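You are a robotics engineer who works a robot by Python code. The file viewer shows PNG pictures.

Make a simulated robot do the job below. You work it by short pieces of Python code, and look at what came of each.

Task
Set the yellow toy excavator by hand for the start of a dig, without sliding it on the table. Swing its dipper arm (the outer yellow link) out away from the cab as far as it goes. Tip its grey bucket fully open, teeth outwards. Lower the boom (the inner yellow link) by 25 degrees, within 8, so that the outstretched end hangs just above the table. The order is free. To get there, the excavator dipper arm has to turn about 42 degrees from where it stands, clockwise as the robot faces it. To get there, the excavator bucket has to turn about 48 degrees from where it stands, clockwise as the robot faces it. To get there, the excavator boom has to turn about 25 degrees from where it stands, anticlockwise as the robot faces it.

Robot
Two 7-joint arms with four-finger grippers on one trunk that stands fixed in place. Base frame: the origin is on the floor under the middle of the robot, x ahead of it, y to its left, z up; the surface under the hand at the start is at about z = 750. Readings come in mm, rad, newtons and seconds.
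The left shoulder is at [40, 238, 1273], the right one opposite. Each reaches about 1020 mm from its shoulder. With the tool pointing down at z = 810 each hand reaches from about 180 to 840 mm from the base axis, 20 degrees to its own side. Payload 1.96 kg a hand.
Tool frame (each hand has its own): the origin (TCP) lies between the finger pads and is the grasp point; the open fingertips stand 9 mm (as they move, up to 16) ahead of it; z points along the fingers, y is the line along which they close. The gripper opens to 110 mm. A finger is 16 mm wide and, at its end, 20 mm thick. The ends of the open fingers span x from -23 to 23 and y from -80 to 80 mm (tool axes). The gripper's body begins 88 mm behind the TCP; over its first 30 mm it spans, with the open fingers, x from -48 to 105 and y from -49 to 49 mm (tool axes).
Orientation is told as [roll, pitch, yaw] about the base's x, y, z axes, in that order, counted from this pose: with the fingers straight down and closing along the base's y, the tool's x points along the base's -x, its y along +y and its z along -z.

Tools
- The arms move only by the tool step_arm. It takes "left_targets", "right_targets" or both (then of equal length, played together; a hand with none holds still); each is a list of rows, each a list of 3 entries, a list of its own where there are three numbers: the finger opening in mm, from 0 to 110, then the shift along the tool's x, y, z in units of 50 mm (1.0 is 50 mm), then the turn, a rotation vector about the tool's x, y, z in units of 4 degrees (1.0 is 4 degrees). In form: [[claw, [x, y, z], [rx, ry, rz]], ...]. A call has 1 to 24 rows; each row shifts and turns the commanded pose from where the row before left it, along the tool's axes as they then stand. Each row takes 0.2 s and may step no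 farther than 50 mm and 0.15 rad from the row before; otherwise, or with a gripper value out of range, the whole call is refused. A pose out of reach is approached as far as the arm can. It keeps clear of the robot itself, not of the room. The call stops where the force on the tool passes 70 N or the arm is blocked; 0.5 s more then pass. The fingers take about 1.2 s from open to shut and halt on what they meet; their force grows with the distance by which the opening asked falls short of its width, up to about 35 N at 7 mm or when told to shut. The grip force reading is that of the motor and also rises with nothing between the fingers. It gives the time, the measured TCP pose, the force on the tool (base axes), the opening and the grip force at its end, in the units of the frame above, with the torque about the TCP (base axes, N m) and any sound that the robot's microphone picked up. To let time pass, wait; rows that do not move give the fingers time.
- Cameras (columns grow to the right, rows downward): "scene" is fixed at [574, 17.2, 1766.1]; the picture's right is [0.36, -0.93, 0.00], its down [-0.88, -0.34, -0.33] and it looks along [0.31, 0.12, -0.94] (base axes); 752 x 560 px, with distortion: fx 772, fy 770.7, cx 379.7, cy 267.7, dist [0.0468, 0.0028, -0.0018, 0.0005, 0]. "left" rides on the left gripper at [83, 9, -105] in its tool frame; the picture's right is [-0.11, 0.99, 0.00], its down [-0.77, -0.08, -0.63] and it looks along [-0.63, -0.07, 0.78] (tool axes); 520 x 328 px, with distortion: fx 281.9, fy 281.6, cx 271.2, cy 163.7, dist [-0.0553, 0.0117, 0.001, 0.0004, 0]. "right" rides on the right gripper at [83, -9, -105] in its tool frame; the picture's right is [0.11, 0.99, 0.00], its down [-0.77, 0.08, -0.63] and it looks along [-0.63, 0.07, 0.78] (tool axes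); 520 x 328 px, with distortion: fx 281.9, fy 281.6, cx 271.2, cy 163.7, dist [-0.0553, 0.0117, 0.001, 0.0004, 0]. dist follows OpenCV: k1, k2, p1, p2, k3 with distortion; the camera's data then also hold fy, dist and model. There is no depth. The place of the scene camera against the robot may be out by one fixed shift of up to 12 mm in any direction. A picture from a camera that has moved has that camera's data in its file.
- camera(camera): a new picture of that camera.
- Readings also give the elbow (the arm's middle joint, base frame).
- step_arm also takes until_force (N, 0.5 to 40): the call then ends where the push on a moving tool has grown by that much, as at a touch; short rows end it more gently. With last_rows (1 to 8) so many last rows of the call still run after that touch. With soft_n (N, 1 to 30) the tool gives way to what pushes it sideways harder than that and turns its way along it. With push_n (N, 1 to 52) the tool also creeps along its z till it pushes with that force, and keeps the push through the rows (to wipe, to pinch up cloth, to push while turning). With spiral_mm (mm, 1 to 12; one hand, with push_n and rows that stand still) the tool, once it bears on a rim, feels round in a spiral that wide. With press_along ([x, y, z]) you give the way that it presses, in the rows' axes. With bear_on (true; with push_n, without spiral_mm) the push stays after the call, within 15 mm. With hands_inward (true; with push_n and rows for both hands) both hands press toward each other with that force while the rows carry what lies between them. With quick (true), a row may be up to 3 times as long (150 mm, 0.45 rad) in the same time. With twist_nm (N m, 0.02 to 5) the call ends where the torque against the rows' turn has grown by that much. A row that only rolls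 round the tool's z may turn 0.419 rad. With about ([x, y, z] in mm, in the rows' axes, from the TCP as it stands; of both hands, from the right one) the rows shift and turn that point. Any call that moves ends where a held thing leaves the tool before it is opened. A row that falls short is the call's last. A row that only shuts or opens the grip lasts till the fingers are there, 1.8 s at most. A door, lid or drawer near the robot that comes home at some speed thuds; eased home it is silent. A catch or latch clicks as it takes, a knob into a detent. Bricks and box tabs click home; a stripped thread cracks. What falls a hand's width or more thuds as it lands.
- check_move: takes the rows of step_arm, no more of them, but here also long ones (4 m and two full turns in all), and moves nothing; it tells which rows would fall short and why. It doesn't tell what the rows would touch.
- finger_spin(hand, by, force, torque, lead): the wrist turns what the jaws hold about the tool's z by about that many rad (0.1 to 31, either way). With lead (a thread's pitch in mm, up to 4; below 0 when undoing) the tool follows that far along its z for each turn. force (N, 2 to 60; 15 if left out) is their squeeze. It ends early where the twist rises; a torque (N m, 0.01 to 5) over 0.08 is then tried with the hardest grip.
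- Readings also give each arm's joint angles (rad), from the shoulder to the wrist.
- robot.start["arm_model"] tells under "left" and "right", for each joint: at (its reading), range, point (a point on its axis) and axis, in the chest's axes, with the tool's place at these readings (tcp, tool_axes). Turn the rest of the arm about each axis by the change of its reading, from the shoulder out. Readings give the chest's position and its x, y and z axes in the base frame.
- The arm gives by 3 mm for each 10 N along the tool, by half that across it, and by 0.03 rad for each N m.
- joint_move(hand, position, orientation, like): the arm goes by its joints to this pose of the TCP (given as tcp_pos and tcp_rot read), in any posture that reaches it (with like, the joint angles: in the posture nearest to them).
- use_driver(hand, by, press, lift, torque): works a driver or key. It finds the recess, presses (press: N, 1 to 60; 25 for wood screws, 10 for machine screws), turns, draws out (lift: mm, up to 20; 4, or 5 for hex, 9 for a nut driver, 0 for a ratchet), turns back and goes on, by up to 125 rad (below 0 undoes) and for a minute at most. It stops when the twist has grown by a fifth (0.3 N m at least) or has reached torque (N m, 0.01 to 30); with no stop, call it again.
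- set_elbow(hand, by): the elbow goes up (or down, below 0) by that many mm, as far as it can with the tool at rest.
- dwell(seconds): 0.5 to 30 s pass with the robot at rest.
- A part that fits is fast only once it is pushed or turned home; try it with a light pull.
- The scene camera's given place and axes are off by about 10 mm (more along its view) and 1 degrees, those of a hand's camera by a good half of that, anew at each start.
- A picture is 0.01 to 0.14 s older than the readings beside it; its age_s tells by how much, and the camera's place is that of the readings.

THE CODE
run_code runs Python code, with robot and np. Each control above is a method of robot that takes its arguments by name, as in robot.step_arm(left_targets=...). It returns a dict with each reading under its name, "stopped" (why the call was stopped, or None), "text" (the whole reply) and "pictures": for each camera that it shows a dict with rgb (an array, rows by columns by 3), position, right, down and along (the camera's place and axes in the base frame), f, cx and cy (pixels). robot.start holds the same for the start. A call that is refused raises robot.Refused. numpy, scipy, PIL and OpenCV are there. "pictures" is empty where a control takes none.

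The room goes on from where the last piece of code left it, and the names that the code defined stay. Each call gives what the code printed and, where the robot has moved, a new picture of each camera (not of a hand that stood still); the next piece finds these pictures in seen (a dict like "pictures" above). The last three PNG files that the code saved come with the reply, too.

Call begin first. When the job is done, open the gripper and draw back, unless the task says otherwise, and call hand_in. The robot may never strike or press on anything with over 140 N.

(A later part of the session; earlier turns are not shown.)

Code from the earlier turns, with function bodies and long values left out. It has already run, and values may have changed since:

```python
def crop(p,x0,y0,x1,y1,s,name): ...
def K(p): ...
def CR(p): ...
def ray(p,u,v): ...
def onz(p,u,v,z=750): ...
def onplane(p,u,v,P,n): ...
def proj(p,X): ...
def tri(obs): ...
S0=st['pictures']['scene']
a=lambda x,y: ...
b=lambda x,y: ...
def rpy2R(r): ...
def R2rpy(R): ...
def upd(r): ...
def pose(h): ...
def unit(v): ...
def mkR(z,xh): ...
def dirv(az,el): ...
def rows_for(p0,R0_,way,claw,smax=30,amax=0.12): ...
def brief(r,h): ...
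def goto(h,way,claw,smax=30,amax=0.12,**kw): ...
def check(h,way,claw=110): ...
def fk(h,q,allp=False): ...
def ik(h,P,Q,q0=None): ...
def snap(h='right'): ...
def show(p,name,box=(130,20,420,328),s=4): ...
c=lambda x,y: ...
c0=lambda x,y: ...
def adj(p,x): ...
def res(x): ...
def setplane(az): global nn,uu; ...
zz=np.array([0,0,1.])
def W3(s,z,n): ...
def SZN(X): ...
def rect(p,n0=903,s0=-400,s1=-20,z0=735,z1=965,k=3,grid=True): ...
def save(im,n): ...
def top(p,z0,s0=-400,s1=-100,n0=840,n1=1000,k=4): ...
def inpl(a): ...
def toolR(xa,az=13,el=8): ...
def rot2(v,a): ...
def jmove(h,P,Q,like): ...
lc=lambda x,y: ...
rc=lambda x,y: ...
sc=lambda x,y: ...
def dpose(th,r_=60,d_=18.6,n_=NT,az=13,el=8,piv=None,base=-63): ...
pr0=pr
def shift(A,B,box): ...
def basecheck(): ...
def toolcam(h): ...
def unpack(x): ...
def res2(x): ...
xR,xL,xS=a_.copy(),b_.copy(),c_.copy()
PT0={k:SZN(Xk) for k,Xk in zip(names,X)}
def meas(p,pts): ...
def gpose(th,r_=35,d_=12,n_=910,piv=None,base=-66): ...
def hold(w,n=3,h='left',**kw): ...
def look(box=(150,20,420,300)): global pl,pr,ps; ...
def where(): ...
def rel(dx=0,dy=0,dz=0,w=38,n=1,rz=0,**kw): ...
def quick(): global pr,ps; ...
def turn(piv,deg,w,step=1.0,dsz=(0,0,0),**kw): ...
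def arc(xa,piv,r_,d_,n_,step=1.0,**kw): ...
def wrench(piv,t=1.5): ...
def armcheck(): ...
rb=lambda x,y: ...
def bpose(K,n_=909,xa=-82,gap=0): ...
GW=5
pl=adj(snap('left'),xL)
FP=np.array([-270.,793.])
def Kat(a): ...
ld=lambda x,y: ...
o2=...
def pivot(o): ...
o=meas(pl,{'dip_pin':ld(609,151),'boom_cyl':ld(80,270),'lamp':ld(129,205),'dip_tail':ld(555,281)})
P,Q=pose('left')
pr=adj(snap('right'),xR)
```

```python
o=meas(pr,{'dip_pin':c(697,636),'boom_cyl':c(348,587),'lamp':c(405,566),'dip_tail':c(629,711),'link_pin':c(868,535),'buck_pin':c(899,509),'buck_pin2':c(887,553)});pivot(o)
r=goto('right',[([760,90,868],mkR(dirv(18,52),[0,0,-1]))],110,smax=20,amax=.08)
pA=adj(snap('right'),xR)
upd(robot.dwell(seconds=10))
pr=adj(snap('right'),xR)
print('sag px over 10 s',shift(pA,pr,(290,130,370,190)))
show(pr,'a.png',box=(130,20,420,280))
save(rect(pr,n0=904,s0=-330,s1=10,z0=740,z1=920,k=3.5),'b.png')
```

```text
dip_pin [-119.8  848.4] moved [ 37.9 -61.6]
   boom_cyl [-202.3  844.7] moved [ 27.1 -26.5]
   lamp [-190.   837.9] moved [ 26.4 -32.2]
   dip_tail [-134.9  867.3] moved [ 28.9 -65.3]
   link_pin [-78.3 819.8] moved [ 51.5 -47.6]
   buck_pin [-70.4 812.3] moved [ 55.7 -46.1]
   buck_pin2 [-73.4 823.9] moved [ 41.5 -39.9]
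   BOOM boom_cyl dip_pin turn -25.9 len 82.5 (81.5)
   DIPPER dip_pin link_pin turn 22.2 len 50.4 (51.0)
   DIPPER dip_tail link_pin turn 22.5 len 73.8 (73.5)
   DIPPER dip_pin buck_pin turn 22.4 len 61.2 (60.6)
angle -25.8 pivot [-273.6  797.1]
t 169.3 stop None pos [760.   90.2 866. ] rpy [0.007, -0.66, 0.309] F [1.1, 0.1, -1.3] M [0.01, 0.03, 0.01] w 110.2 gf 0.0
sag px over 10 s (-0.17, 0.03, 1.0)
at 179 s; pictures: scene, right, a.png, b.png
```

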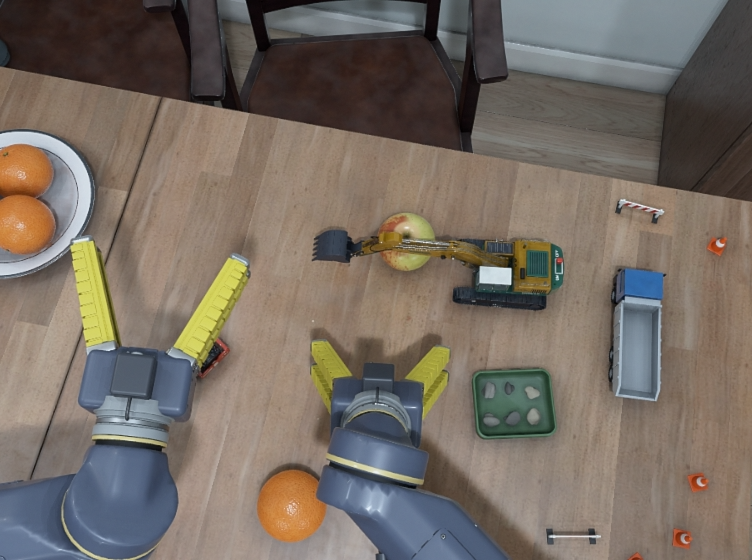

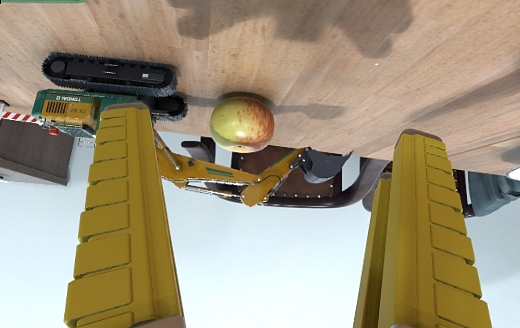

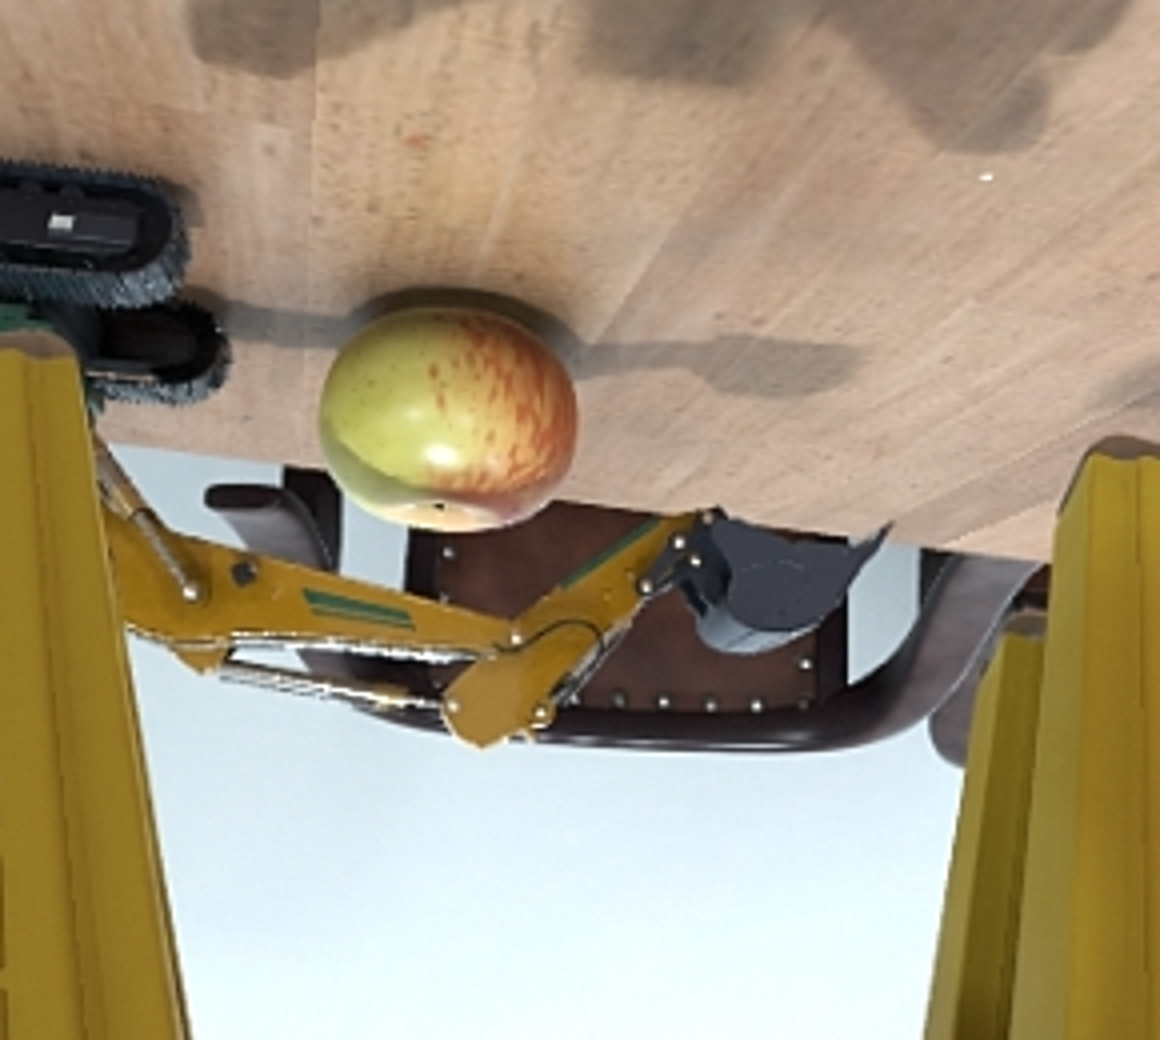

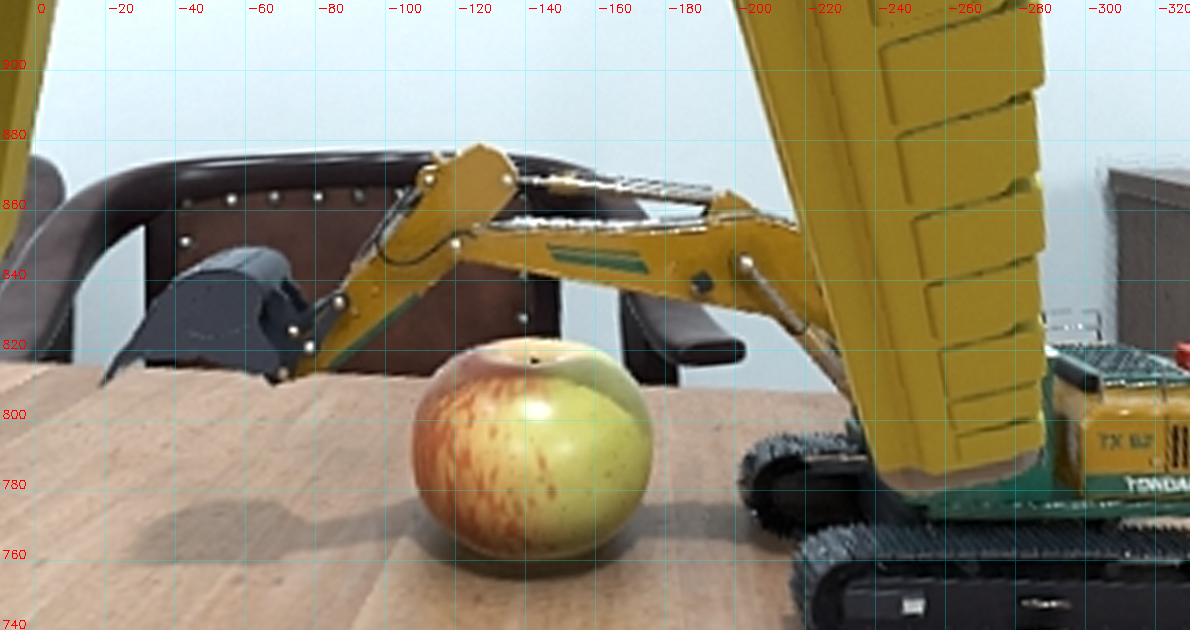

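```python
o=meas(pr,{'dip_pin':c(517,638),'boom_cyl':c(191,593),'lamp':c(244,573),'dip_tail':c(454,706),'link_pin':c(679,542),'buck_pin':c(707,517),'buck_pin2':c(696,560),'tooth_near':c(892,522)});pivot(o)
r=goto('right',[([720,30,960],mkR(dirv(18,52),[0,0,-1])),([600,-230,1100],mkR(dirv(18,52),[0,0,-1]))],110,smax=30)
r=goto('left',[([620,420,1130],pose('left')[1])],110,smax=30)
ps=adj(snap('scene'),xS);pr=pr0;basecheck()
for k,bx in dict(apple=(385,252,435,275),orange=(255,465,330,545),roller=(135,320,235,412),tray=(468,364,560,443),truck=(605,262,670,405),barrier=(612,195,668,228),cone=(704,233,732,258)).items(): print(k,shift(S0,ps,bx))
crop(ps,280,190,600,330,4,'a.png')
```

```text
dip_pin [-119.8  849.8] moved [ 37.9 -60.3]
   boom_cyl [-202.5  845.8] moved [ 26.9 -25.4]
   lamp [-190.7  838.9] moved [ 25.8 -31.1]
   dip_tail [-134.6  868.4] moved [ 29.1 -64.2]
   link_pin [-78.1 820.4] moved [ 51.7 -47. ]
   buck_pin [-70.6 812.6] moved [ 55.4 -45.8]
   buck_pin2 [-73.2 824.9] moved [ 41.7 -39. ]
   tooth_near [-20.8 811.1] moved [95.8  1.2]
   BOOM boom_cyl dip_pin turn -25.7 len 82.8 (81.5)
   DIPPER dip_pin link_pin turn 21.6 len 51.0 (51.0)
   DIPPER dip_tail link_pin turn 22.1 len 74.2 (73.5)
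   DIPPER dip_pin buck_pin turn 21.4 len 61.6 (60.6)
   BUCKET buck_pin tooth_near turn 77.1 len 49.9 (49.5)
   BUCKET buck_pin2 tooth_near turn 77.0 len 54.3 (54.0)
angle -25.6 pivot [-271.7  797.9]
t 182.7 stop None pos [ 599.5 -230.4 1099.5] rpy [0.005, -0.666, 0.313] F [0.8, 0.0, 0.4] M [0.0, 0.02, 0.02] w 110.2 gf 0.1
t 184.6 stop None pos [ 621.4  416.9 1130.7] rpy [1.584, -1.431, -1.304] F [0.4, 0.2, 0.2] M [-0.03, 0.01, 0.0] w 109.6 gf 0.1
scene px: track front (-0.5, -0.46, 0.98) track rear (-0.57, -0.45, 0.98) house (-0.36, -0.94, 0.98) cab (-0.13, -0.23, 0.98) | right px: track (0.0, 0.0, 1.0)
apple (-1.24, 1.42, 0.89)
orange (0.13, 0.1, 0.98)
roller (0.02, 0.01, 1.0)
tray (0.02, -0.01, 1.0)
truck (0.02, -0.01, 1.0)
barrier (-0.01, -0.0, 1.0)
cone (-0.03, -0.01, 1.0)
at 185 s; pictures: scene, right, left, a.png
```

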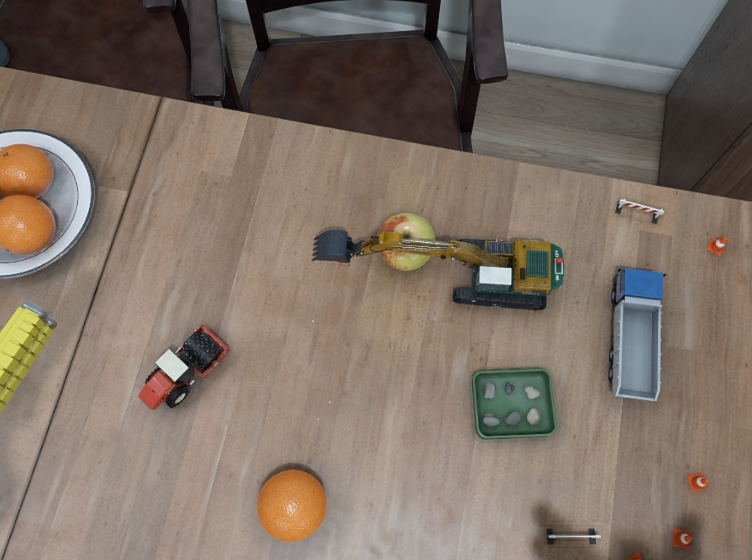

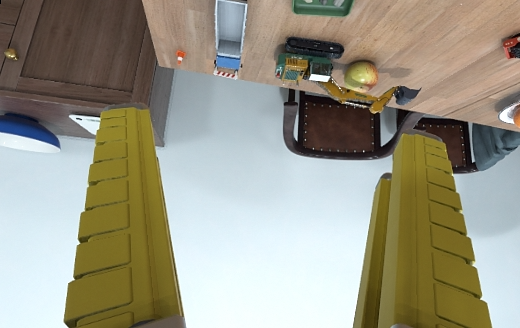

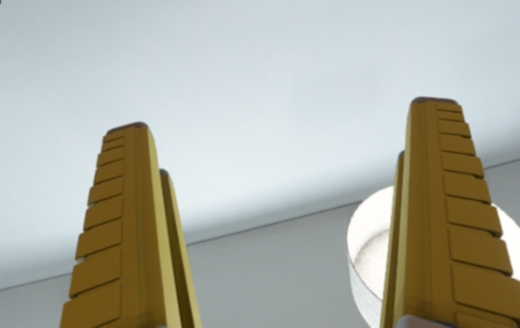

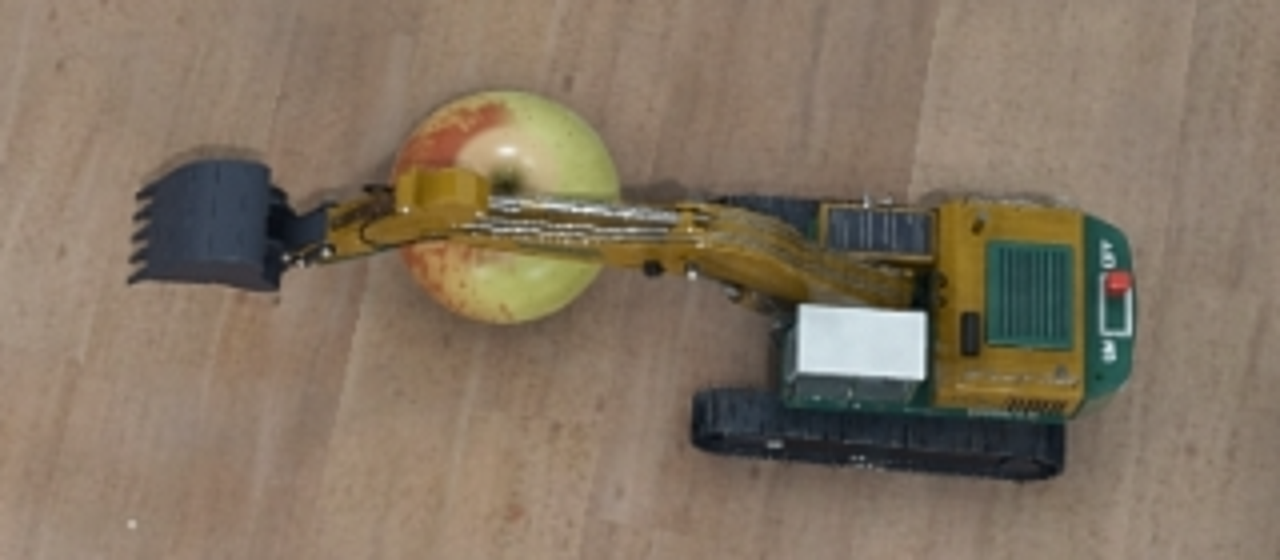

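Request:
hand_in()

```text
Handed in.
```

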